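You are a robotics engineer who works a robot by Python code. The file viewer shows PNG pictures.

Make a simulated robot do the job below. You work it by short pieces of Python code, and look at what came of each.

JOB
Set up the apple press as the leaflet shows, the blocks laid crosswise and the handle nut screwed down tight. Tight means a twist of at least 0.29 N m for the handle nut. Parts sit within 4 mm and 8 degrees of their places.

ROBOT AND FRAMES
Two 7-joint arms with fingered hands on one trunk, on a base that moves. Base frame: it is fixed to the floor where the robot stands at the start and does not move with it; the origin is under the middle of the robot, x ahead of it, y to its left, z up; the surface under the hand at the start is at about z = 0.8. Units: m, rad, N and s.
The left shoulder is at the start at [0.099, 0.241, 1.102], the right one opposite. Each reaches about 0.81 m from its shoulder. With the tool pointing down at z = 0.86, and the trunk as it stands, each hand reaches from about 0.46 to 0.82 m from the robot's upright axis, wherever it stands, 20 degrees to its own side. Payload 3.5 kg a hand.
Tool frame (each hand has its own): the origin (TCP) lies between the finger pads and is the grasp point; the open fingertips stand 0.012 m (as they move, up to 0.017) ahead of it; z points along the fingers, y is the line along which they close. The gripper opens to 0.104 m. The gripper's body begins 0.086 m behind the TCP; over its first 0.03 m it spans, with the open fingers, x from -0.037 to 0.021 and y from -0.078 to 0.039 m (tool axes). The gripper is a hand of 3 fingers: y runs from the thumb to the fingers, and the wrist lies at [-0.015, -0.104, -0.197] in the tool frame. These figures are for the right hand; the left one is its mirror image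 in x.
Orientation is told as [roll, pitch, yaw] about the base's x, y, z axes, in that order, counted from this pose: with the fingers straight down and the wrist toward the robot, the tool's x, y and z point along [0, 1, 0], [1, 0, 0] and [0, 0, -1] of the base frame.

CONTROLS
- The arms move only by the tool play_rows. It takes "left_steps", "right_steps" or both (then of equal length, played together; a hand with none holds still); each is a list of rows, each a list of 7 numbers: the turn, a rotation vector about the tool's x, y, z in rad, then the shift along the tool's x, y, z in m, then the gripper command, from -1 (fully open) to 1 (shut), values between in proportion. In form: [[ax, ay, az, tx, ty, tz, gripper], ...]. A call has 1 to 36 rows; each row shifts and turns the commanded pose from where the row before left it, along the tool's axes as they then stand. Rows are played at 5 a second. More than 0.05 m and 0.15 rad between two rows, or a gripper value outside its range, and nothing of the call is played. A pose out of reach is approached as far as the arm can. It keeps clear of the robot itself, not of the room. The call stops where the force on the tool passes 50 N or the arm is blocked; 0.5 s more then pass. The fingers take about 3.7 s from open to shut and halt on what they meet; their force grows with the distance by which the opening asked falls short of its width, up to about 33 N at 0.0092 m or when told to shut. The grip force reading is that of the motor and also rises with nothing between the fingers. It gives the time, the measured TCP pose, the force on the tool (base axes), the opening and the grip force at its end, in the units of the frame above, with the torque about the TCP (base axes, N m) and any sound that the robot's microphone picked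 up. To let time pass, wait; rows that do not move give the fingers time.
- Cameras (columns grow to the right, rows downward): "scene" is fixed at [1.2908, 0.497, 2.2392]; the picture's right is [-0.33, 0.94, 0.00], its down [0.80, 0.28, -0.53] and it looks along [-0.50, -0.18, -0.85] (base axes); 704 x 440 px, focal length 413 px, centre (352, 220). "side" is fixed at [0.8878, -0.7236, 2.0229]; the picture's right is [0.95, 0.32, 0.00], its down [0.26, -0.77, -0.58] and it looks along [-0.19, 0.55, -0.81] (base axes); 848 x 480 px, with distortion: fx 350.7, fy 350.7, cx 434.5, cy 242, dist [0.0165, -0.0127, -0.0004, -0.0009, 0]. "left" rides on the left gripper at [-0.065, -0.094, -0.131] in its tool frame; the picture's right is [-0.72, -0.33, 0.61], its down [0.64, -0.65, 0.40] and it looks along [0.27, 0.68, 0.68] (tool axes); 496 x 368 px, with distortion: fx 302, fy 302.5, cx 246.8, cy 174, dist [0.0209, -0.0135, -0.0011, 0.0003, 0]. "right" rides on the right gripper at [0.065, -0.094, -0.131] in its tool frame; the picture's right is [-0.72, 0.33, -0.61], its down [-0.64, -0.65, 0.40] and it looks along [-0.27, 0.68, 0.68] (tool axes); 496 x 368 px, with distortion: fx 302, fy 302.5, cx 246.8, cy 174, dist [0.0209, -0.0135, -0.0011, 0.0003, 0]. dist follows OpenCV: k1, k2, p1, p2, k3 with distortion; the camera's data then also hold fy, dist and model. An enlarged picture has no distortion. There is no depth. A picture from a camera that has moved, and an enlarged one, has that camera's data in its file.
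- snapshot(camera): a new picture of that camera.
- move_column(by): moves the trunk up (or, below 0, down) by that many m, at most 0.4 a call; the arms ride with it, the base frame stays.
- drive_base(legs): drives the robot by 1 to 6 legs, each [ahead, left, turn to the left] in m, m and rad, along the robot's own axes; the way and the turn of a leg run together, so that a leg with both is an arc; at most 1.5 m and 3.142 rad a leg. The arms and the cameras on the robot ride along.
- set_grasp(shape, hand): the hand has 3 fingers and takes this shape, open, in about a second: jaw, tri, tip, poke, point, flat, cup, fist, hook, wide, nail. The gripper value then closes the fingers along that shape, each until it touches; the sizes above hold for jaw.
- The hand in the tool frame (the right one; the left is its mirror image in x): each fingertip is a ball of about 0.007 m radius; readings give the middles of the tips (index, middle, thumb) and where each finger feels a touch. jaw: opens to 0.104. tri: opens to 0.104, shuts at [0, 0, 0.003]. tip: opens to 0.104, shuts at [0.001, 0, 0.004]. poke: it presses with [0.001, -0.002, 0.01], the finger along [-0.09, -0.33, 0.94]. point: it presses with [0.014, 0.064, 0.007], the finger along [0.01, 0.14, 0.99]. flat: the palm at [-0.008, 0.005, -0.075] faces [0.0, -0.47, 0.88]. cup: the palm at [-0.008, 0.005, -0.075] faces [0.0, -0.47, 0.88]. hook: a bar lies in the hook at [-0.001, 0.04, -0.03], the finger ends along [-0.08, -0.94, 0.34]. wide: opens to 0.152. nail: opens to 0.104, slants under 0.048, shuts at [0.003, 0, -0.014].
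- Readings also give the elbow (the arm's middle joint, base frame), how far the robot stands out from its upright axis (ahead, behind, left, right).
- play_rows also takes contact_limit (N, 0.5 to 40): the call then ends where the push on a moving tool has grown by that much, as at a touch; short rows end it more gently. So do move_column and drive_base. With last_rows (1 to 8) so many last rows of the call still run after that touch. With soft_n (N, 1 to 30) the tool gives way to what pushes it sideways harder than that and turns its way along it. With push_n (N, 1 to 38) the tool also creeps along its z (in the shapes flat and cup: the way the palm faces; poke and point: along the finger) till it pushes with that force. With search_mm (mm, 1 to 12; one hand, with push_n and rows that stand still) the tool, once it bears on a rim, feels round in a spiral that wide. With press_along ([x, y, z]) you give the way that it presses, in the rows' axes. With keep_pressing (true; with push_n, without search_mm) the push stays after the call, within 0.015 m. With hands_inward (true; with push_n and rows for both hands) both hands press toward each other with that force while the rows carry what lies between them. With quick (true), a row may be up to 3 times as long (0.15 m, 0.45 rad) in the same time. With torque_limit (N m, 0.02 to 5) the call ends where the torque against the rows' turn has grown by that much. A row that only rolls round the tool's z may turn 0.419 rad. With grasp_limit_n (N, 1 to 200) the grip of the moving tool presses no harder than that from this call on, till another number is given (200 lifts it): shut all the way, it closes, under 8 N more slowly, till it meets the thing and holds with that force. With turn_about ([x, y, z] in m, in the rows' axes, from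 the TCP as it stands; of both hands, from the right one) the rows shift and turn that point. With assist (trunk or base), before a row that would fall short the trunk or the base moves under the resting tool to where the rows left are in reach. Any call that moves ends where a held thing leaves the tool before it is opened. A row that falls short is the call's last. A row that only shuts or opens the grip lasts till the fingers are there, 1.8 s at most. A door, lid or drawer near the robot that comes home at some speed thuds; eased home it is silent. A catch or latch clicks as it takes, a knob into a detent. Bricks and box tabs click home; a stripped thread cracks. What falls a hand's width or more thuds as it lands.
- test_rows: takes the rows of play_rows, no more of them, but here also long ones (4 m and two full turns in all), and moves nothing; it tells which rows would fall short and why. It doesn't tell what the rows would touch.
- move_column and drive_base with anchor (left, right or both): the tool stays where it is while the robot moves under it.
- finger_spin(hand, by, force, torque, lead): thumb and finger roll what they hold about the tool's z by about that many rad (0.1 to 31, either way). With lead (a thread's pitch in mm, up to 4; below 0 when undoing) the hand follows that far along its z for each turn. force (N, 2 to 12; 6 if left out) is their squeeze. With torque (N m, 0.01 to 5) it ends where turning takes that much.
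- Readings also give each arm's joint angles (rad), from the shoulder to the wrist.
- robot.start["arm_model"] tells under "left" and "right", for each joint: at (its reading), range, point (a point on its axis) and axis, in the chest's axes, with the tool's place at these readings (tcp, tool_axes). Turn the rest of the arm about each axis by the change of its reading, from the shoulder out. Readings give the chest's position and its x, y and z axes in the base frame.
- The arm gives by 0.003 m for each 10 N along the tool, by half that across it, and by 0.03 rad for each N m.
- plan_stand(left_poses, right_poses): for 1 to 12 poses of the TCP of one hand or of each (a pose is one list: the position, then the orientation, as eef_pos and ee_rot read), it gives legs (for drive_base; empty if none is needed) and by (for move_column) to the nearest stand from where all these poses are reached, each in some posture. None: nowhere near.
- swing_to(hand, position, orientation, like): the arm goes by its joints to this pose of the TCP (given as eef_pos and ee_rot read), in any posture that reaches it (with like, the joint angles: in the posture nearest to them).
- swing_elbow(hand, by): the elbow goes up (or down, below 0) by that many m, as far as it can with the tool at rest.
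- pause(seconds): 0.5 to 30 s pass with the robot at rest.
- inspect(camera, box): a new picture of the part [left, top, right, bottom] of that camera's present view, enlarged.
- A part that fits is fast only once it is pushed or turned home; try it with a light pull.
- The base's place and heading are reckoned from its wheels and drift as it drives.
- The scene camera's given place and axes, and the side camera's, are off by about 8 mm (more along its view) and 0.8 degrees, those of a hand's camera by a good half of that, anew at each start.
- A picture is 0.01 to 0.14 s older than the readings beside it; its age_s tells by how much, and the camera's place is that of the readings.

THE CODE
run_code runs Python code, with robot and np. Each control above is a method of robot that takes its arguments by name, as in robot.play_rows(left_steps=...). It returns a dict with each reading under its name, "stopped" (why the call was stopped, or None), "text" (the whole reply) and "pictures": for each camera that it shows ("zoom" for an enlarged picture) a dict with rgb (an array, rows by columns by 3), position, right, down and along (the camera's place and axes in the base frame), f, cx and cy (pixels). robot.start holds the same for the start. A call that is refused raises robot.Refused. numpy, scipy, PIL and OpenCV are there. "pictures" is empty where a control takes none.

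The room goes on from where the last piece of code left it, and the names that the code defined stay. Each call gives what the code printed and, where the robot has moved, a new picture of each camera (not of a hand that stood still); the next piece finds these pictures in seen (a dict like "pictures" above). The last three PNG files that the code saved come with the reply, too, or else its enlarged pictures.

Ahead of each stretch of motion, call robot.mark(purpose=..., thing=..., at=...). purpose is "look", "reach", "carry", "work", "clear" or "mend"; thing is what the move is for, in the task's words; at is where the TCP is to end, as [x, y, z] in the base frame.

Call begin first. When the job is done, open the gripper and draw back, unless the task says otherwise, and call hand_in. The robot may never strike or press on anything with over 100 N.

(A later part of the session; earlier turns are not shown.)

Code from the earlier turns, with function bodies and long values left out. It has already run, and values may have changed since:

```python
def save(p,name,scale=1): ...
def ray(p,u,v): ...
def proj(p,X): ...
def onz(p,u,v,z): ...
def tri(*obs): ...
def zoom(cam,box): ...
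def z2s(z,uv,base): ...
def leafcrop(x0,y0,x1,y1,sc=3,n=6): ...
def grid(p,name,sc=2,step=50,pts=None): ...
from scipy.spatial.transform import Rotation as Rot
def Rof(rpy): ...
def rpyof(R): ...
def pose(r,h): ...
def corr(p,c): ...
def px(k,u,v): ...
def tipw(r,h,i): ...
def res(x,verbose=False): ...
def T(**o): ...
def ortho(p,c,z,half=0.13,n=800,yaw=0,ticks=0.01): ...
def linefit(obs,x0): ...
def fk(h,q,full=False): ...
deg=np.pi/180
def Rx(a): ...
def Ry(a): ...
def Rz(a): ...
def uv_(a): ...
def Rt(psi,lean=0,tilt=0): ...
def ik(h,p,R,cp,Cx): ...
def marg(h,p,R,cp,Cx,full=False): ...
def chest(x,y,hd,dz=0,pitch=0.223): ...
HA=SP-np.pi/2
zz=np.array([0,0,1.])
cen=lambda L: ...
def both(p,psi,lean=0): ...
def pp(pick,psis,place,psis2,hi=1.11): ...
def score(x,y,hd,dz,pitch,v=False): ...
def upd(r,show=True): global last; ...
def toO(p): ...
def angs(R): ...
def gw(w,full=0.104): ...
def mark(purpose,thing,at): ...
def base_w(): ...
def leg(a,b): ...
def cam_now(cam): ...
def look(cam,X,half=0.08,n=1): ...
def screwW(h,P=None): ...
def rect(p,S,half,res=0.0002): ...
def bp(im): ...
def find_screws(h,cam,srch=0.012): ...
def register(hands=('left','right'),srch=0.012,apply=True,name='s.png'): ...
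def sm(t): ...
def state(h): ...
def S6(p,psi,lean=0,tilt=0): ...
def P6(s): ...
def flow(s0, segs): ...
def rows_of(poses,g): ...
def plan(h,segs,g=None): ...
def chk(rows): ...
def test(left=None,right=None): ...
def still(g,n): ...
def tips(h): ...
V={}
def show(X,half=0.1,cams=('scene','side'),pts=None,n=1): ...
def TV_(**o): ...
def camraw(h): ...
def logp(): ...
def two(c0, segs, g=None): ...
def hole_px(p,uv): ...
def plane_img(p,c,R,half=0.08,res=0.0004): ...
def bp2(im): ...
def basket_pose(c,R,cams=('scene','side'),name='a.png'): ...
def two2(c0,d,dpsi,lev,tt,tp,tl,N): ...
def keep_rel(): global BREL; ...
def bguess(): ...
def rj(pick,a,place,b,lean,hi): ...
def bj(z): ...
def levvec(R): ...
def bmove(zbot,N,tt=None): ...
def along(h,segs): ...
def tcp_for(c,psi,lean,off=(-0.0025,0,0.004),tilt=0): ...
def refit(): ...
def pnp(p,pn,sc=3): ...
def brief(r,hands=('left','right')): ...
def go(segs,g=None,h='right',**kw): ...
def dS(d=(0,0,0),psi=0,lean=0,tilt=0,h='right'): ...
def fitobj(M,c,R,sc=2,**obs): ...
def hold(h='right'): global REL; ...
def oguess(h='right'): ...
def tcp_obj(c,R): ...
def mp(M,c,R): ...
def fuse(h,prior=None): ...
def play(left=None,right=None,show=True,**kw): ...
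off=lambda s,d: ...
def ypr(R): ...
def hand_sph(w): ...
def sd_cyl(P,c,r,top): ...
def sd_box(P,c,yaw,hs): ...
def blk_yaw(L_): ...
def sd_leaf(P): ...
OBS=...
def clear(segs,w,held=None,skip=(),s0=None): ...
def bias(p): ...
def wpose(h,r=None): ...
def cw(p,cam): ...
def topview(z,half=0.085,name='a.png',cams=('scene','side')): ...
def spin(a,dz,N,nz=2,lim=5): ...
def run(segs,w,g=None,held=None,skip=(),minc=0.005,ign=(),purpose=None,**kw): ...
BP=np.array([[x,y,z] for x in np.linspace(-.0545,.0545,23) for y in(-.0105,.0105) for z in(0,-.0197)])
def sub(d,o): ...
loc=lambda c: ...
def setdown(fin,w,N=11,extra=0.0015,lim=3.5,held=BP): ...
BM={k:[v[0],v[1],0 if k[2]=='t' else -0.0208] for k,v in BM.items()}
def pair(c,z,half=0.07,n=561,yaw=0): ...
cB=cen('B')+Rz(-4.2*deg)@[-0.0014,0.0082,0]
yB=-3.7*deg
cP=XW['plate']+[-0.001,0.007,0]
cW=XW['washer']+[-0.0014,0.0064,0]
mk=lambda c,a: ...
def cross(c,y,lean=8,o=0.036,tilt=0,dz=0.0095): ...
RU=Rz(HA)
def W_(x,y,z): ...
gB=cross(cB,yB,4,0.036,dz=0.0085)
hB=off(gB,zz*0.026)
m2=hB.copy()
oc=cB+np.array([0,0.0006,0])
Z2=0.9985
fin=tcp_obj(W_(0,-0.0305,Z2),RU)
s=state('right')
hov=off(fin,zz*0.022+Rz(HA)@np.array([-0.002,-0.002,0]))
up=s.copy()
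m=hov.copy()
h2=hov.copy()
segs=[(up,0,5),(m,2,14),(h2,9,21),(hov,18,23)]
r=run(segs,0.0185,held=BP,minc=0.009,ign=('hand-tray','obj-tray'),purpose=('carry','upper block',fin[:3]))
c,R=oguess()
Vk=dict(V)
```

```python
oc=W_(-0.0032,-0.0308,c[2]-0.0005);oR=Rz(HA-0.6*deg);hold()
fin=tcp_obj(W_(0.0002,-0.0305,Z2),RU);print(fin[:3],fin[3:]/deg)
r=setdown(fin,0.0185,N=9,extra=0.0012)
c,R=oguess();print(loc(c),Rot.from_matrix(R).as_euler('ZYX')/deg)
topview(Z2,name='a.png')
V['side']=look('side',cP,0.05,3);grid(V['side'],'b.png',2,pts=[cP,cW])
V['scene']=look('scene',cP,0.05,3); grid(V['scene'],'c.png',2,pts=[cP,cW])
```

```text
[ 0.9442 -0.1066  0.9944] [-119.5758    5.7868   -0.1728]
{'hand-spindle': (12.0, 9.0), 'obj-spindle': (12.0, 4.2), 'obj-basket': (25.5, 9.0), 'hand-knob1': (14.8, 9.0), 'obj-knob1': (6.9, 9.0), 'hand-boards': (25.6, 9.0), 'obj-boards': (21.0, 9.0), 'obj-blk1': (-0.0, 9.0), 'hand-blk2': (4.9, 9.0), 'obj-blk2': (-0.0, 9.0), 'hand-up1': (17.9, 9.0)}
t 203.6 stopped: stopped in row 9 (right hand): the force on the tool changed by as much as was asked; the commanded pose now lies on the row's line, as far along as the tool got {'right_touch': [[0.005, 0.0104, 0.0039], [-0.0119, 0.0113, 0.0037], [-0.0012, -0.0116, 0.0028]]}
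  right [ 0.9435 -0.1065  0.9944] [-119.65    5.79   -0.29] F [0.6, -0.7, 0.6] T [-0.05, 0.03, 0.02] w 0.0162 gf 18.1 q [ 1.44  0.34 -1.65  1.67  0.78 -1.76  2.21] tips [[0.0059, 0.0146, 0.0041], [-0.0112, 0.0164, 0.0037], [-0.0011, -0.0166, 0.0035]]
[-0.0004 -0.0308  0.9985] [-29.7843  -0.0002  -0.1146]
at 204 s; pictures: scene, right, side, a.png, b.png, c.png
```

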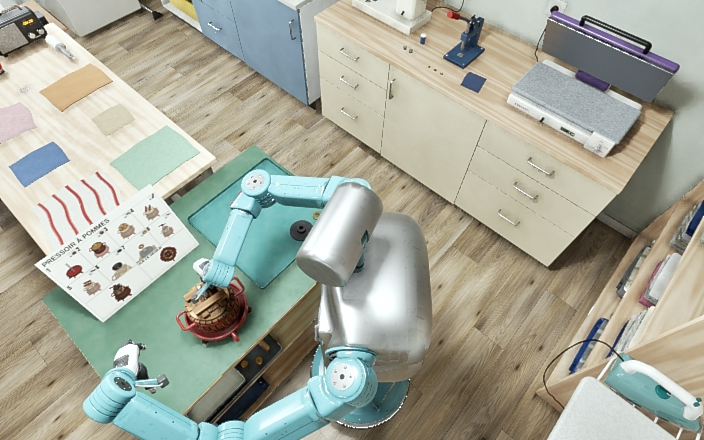

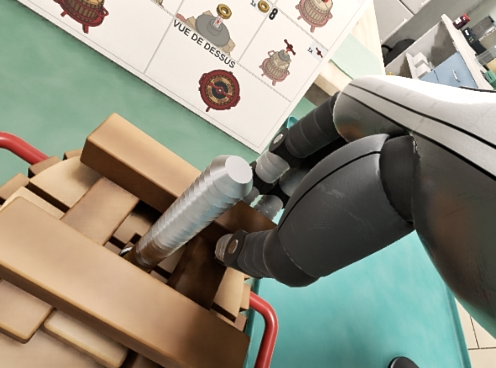

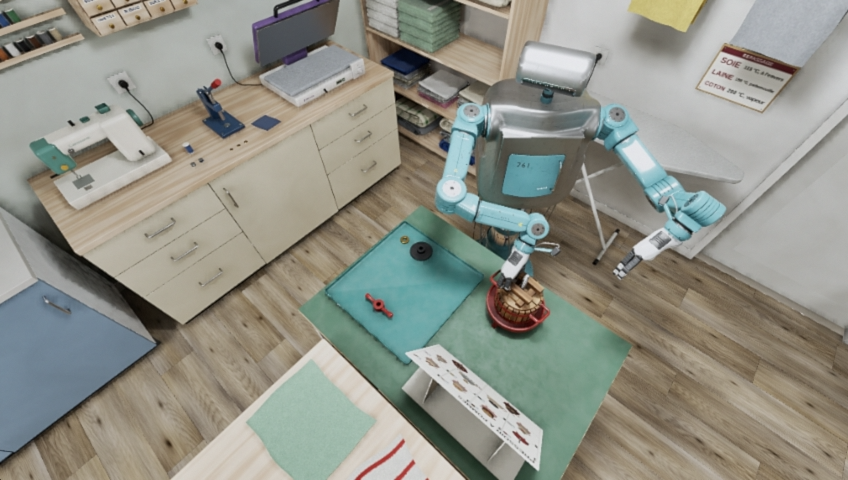

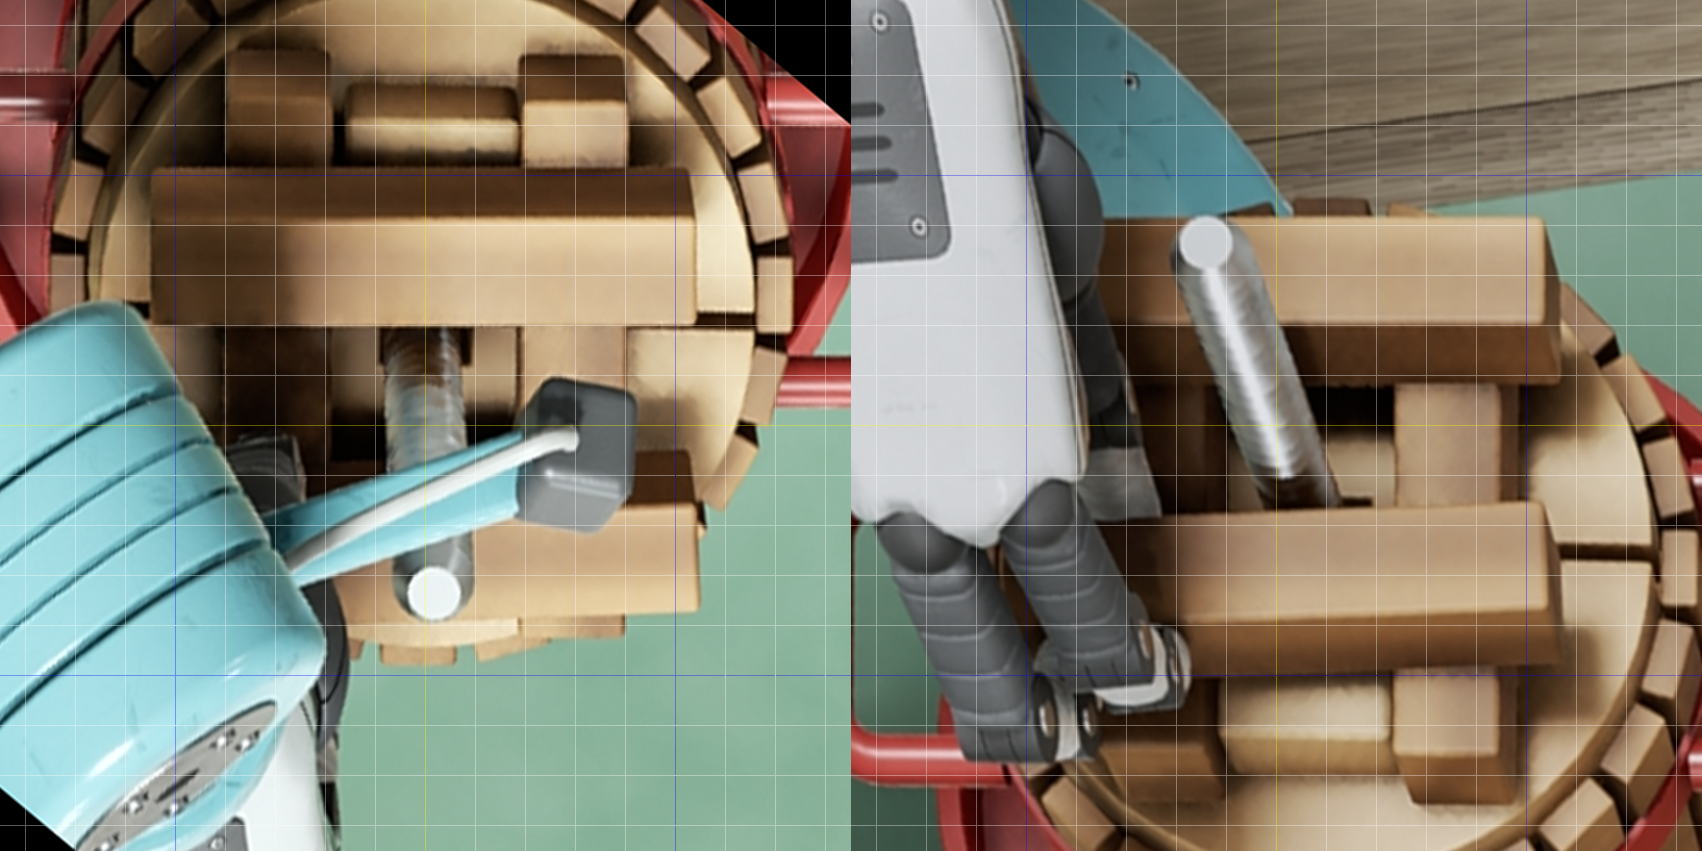

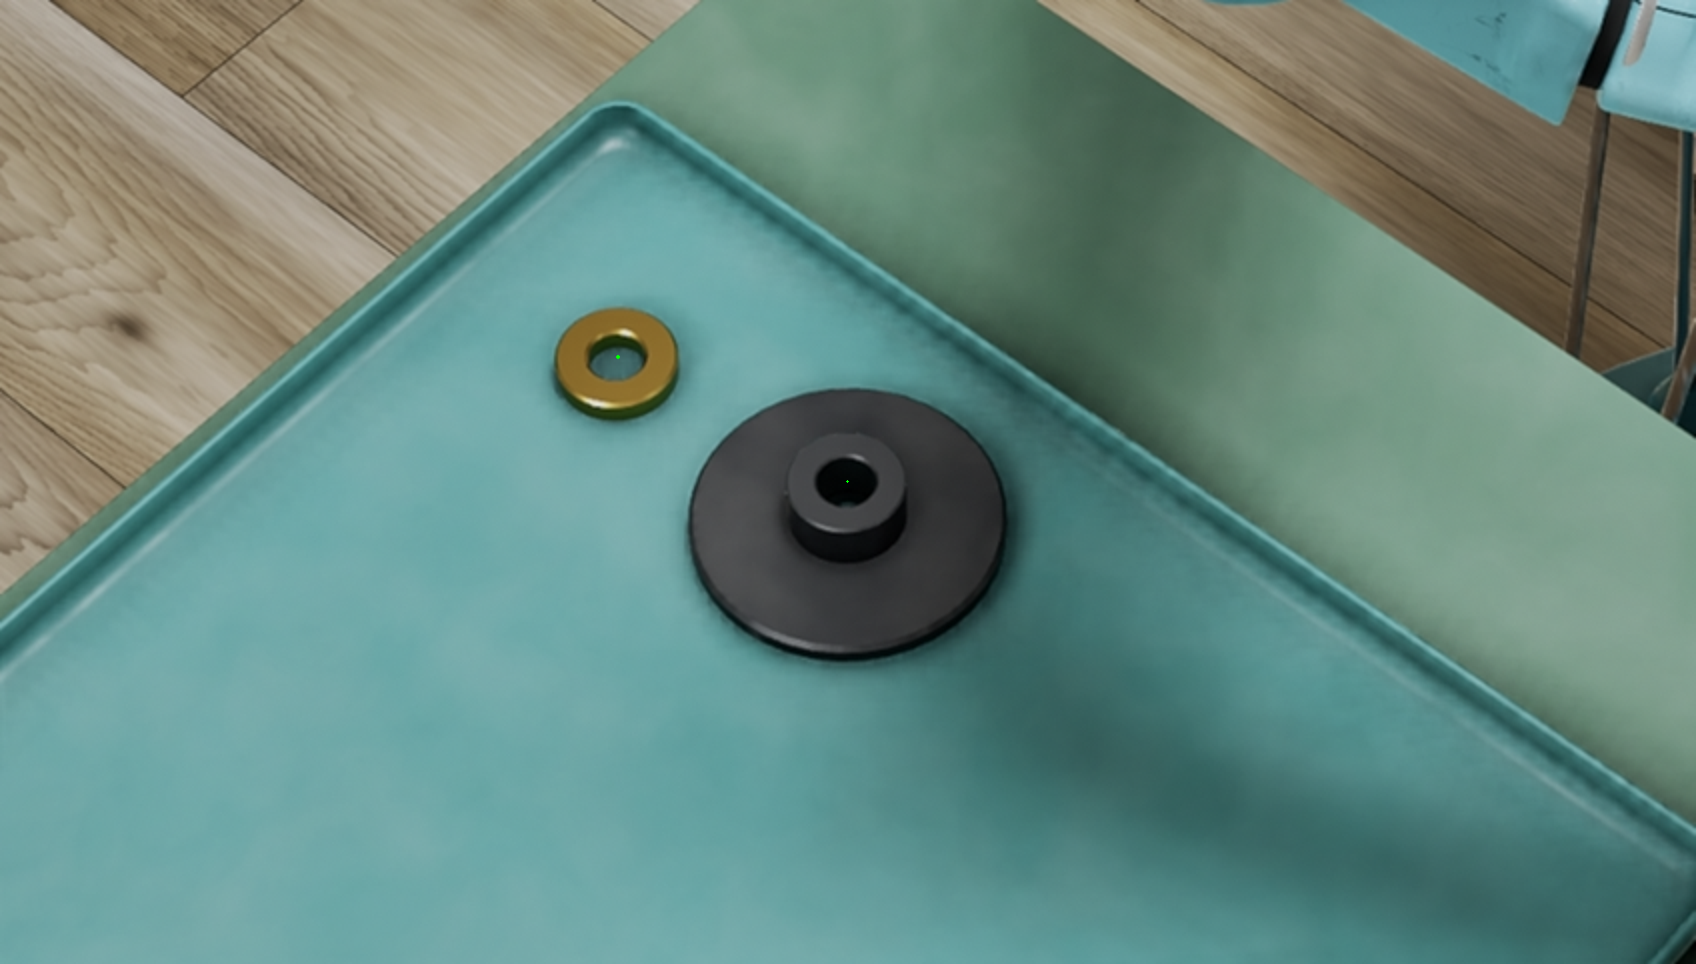

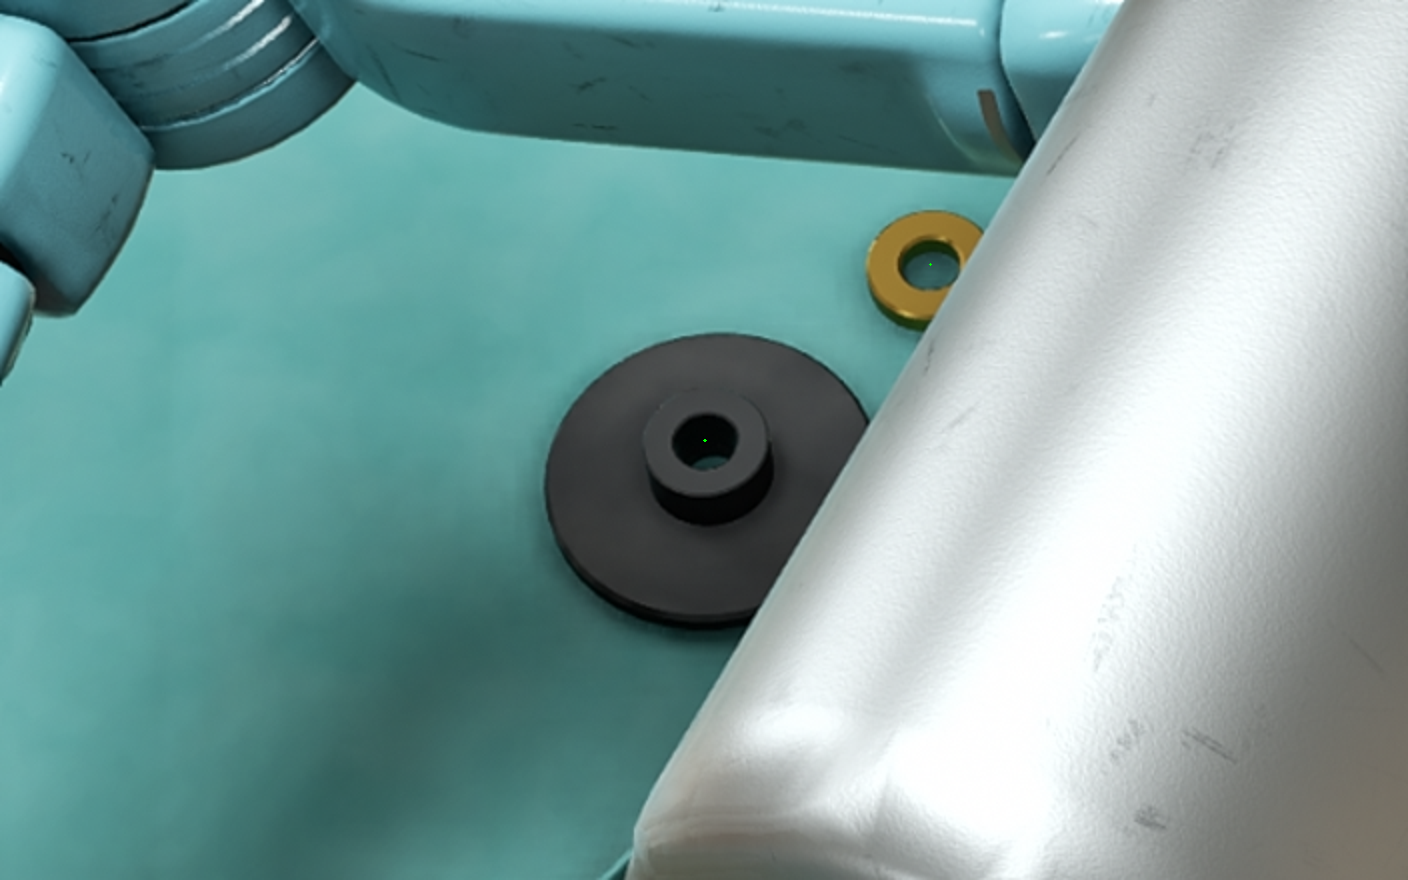

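```python
oc=W_(-0.0002,-0.0283,Z2);oR=Rz(HA+2.3*deg);hold()
fin=tcp_obj(W_(0,-0.0306,Z2+0.0003),RU);print(fin-state('right'))
r=go([(fin,0,3)])
topview(Z2,name='a.png')
```

```text
[-0.0004 -0.0009  0.0003 -0.0401  0.      0.    ]
t 204.5 stopped: None {'right_touch': [[0.0055, 0.0102, 0.0042], [-0.0123, 0.0109, 0.0032], [-0.0007, -0.0116, 0.0036]]}
  right [ 0.943  -0.1074  0.9946] [-122.24    5.67   -0.17] F [-0.1, 0.8, 0.3] T [-0.01, 0.04, -0.01] w 0.0162 gf 18.0 q [ 1.43  0.32 -1.64  1.65  0.79 -1.79  2.24] tips [[0.0059, 0.0146, 0.0041], [-0.0108, 0.0151, 0.0041], [-0.0011, -0.0166, 0.0035]]
at 205 s; pictures: scene, side, a.png
```

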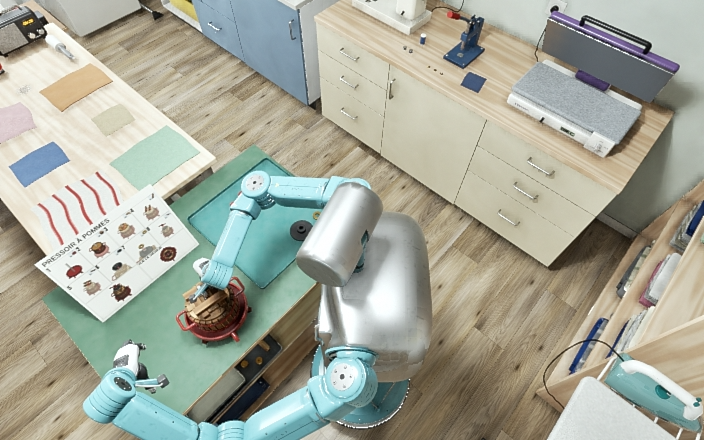

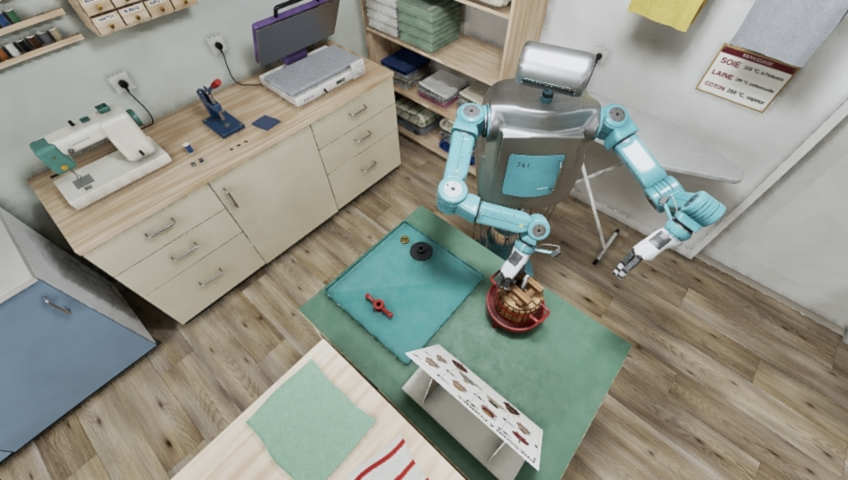

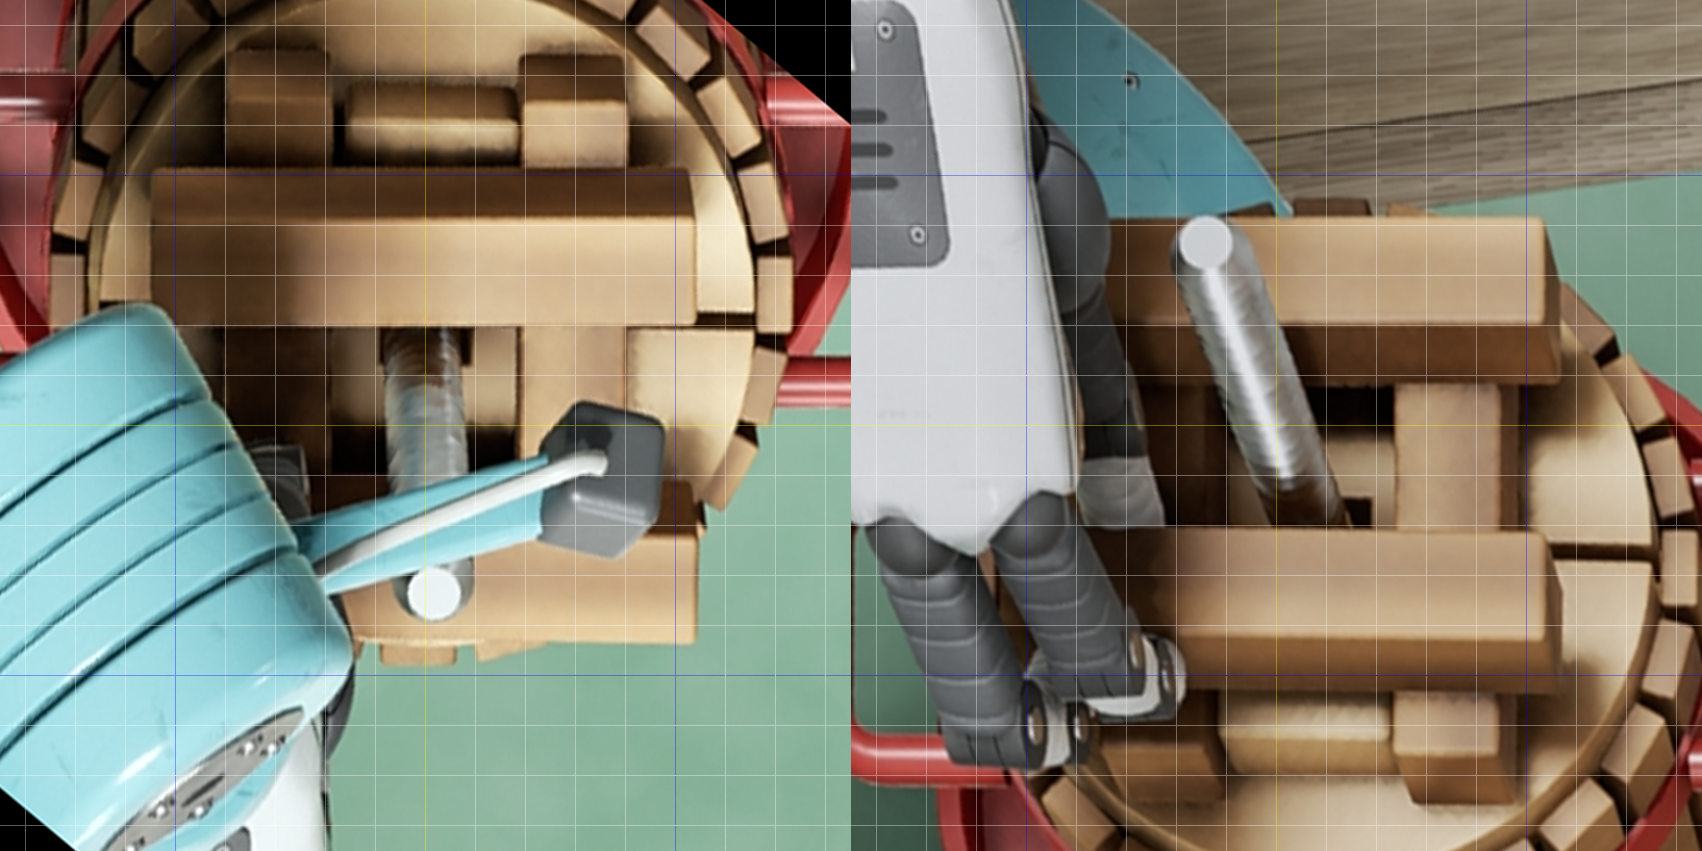

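```python
OBS['up2']=mk(W_(0,-0.0315,Z2),HA-0.8*deg)
gP=S6(tcp_for(cP-zz*0.009,-90,0,(-0.0025,0.0002,0.004)),-90,0);hP=off(gP,zz*0.026)
s=state('right');a=off(s,zz*0.04)
mark('clear','upper block',a[:3])
r=play(right=still(gw(0.04,0.152),1))
s=state('right');a=off(s,zz*0.04)
m=S6([0.66,-0.04,0.96],-98,0)
m2=hP.copy();m2[2]=0.88
segs=[(a,0,5),(m,3,17),(m2,11,22),(hP,18,24)]
g=[gw(0.04,0.152)]*6+[gw(0.056,0.152)]*18
if r['right_grip_width']>0.036:
    r=run(segs,0.04,g=g,minc=0.004,ign=('hand-plate',),purpose=('reach','plate',gP[:3]))
    topview(Z2,name='a.png')
    for cam,nm in(('side','b.png'),('right','c.png')):
        V[cam]=look(cam,cP,0.07,2);grid(V[cam],nm,2,pts=np.vstack([[cP,cW],tips('right')]))
    register(('right',),apply=False,name=None)
```

```text
t 206.1 stopped: None {'left_mean force': [0.0, -0.01, 0.06], 'right_mean force': [0.06, 0.13, 0.24]}
  right [ 0.9429 -0.1074  0.9946] [-122.24    5.67   -0.17] F [0.3, -1.3, 0.2] T [-0.01, 0.03, 0.0] w 0.0377 gf 0.0 q [ 1.43  0.32 -1.64  1.65  0.79 -1.79  2.24] tips [[0.0056, 0.0266, 0.0042], [-0.0113, 0.0267, 0.0046], [-0.0003, -0.0273, 0.0028]]
{'hand-spindle': (10.7, 0.0), 'hand-knob1': (19.4, 0.0), 'hand-plate': (12.9, 24.0), 'hand-boards': (27.6, 0.0), 'hand-blk2': (7.4, 0.0), 'hand-up1': (10.5, 0.0), 'hand-up2': (8.3, 0.0)}
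margin 0.09 (24, np.float64(0.049), np.float64(0.0361))
t 211.2 stopped: None {}
  right [0.5758 0.0333 0.8557] [-90.11   0.    -0.17] F [-1.1, 0.1, 0.2] T [0.01, -0.01, -0.03] w 0.0537 gf 0.1 q [ 1.12  1.57 -2.17  2.25 -0.22 -0.89  2.01] tips [[0.0061, 0.0343, 0.0033], [-0.0111, 0.0351, 0.0048], [-0.0004, -0.0362, 0.0032]]
right {'side': 4} seen minus reckoned (mm) [-0.6  1.6  0.1]
at 211 s; pictures: scene, right, side, a.png, b.png, c.png
```

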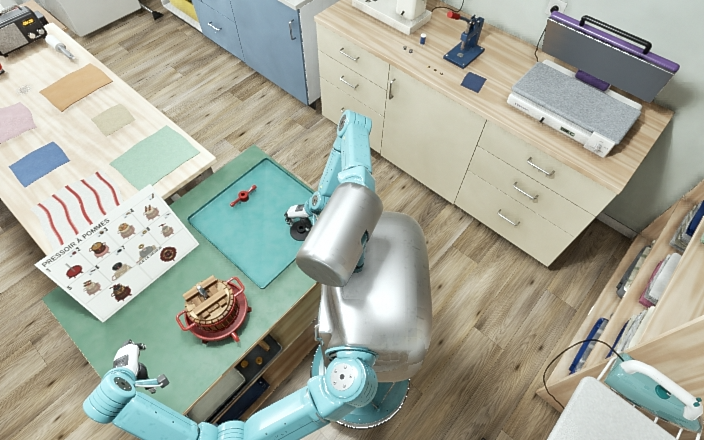

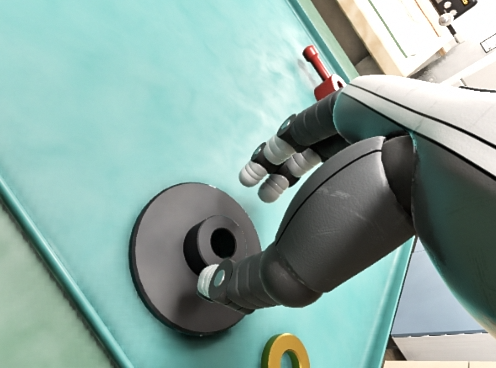

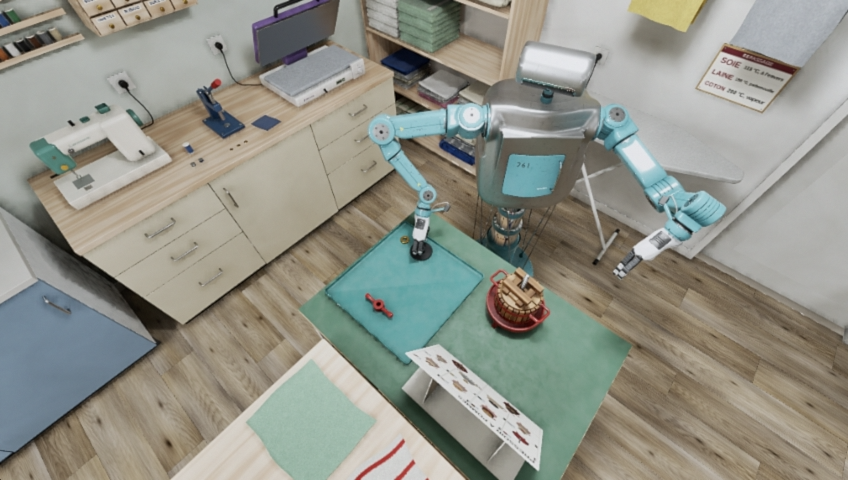

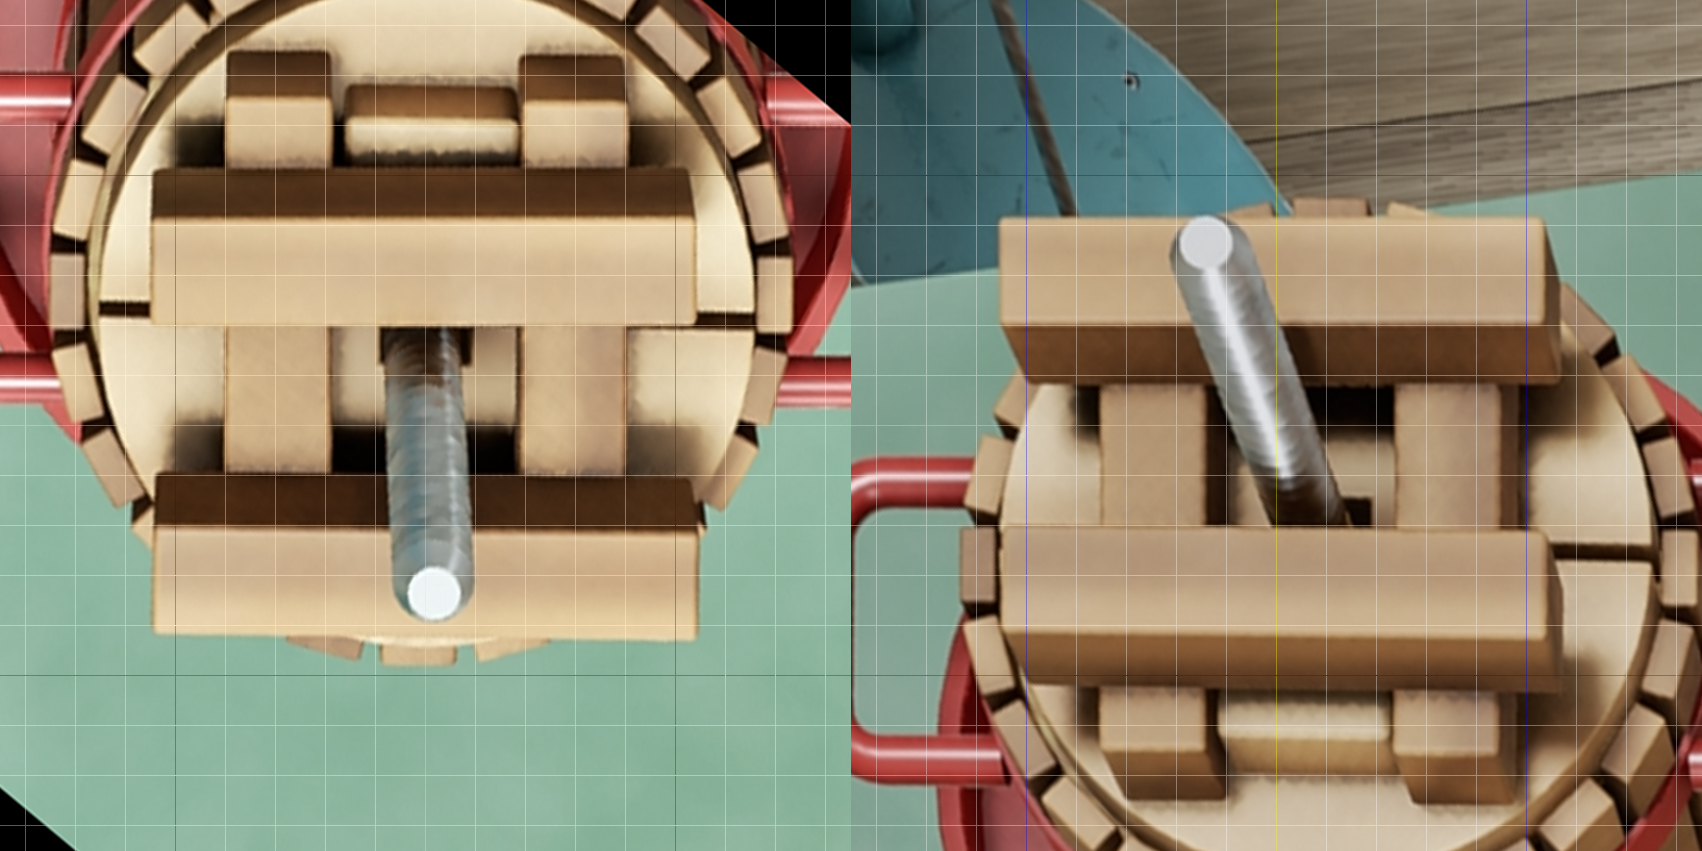

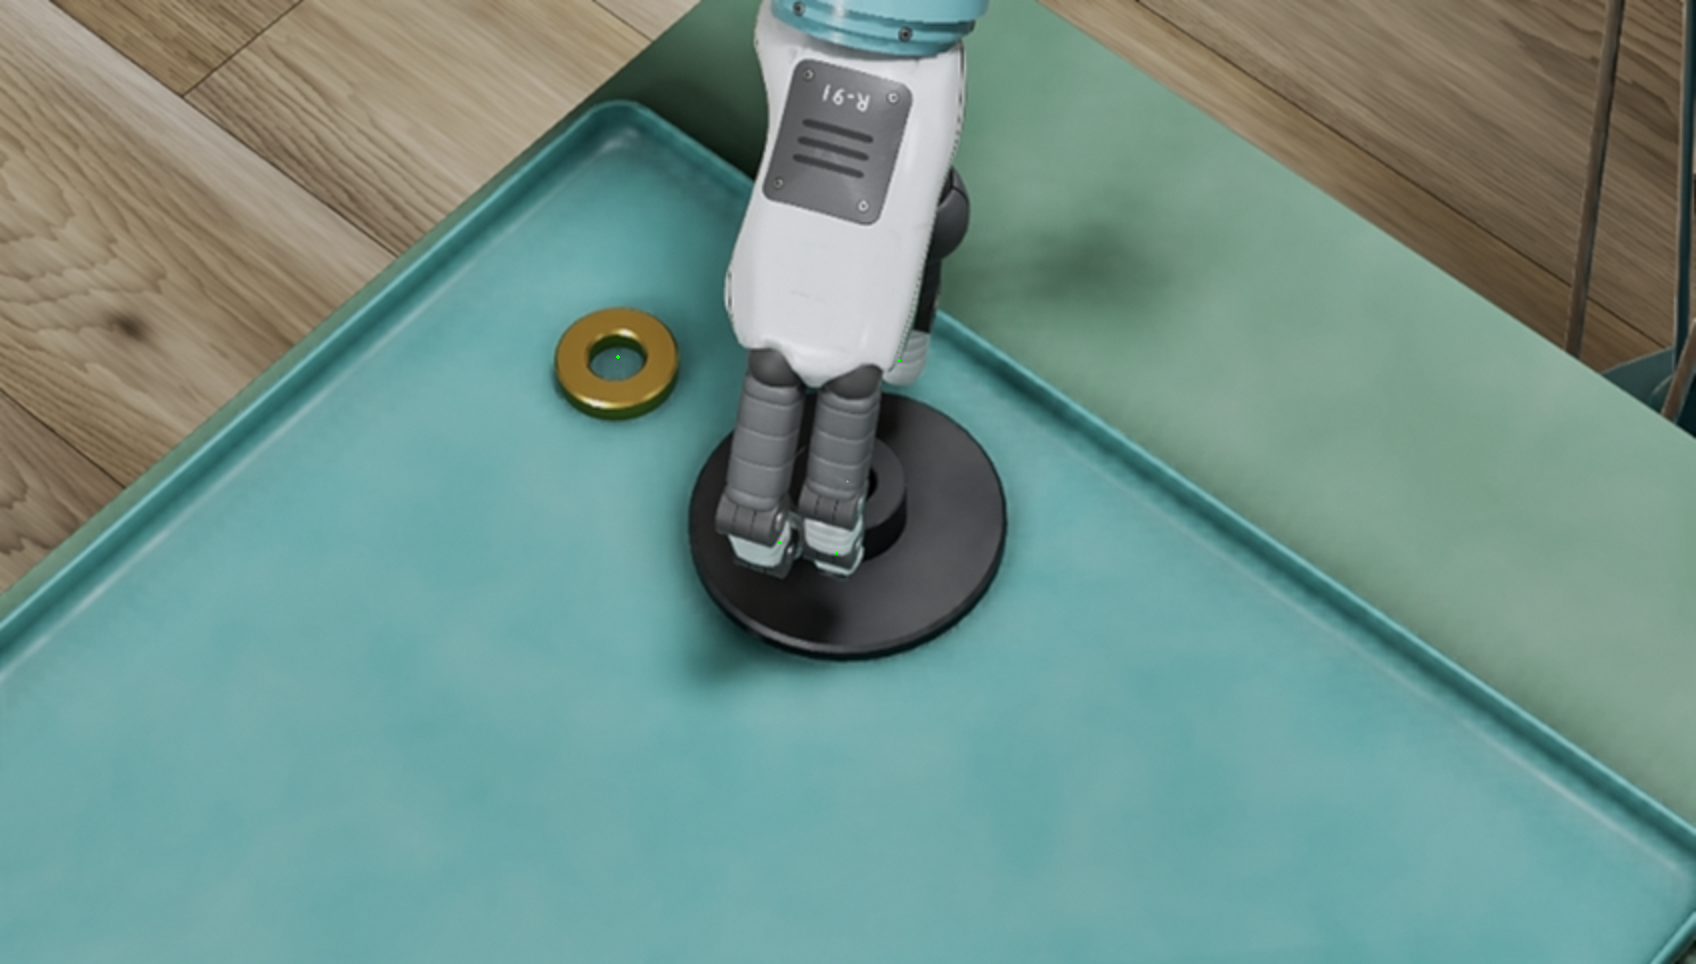

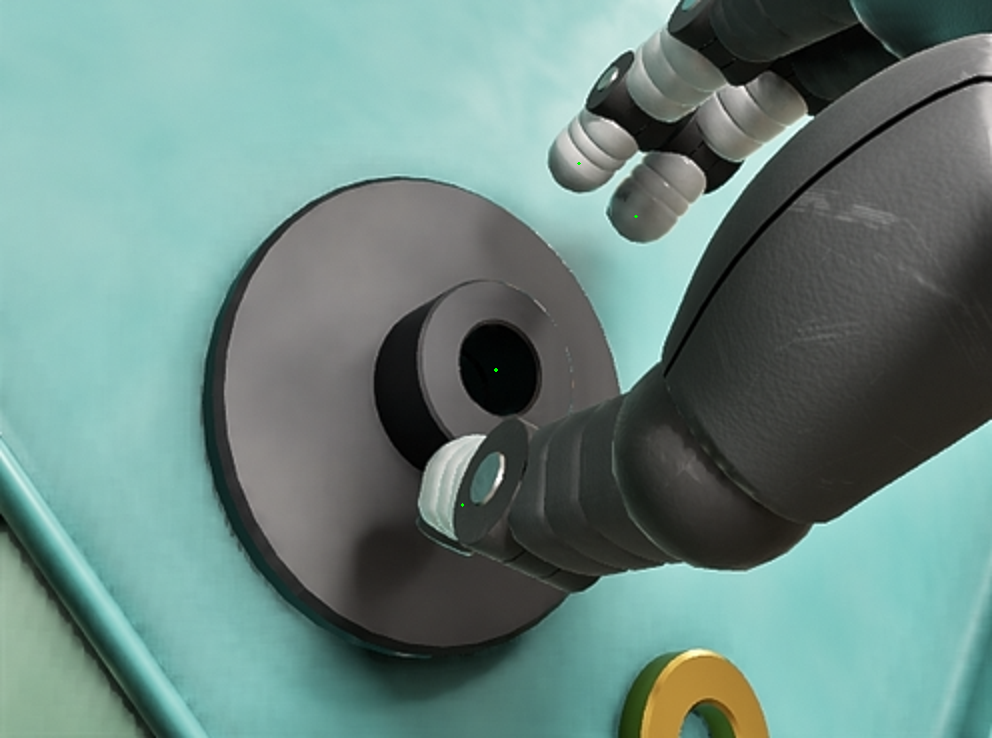

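```python
t_=off(gP,np.array([0,-0.001,0]))
r=run([(off(t_,zz*0.014),0,3),(t_,1,6)],0.054,minc=0.002,ign=('hand-plate',),contact_limit=4)
if r and r['stopped'] is None:
    r=play(right=still(1,1),grasp_limit_n=20)
    print((tips('right')-cP))
def ring(c,R,r,z=0,n=24): a=np.linspace(0,2*np.pi,n,endpoint=False);return c+np.c_[r*np.cos(a),r*np.sin(a),a*0+z]@R.T
I3=np.eye(3)
def platepts(c,R): return np.vstack([ring(c,R,0.009,0,12),ring(c,R,0.0175),ring(c,R,0.0465,-0.019,48)])
show(cP,0.06,('scene','side','right'),pts=platepts(cP,I3),n=2)
```

```text
{'hand-tray': (8.5, 6.0), 'hand-plate': (7.8, 3.3)}
margin 0.26 (6, np.float64(0.002), np.float64(0.0081))
t 213.0 stopped: None {}
  right [0.573  0.0357 0.8273] [-89.65  -0.29   0.4 ] F [0.5, 0.5, -1.2] T [-0.03, -0.01, 0.02] w 0.0537 gf 0.0 q [ 1.06  1.49 -2.19  2.15 -0.3  -0.88  2.12] tips [[0.0061, 0.0343, 0.0033], [-0.0111, 0.0351, 0.0048], [-0.0004, -0.0362, 0.0032]]
t 214.8 stopped: None {'left_mean force': [0.1, 0.0, 0.11], 'right_mean force': [0.35, -0.26, 0.24], 'right_touch': [[0.0049, 0.015, 0.0037], [-0.0092, 0.0166, 0.0034], [-0.0009, -0.0181, 0.0034]]}
  right [0.5731 0.036  0.827 ] [-89.65  -0.29   0.29] F [1.3, -0.2, 0.0] T [-0.11, 0.01, 0.0] w 0.026 gf 20.2 q [ 1.06  1.48 -2.19  2.15 -0.3  -0.89  2.12] tips [[0.0058, 0.0185, 0.0033], [-0.0106, 0.0202, 0.0041], [-0.0001, -0.0219, 0.0032]]
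[[ 0.0079 -0.0183 -0.0095]
 [-0.0085 -0.0201 -0.0103]
 [ 0.0018  0.0221 -0.0092]]
at 215 s; pictures: scene, right, side, a.png, b.png, c.png
```

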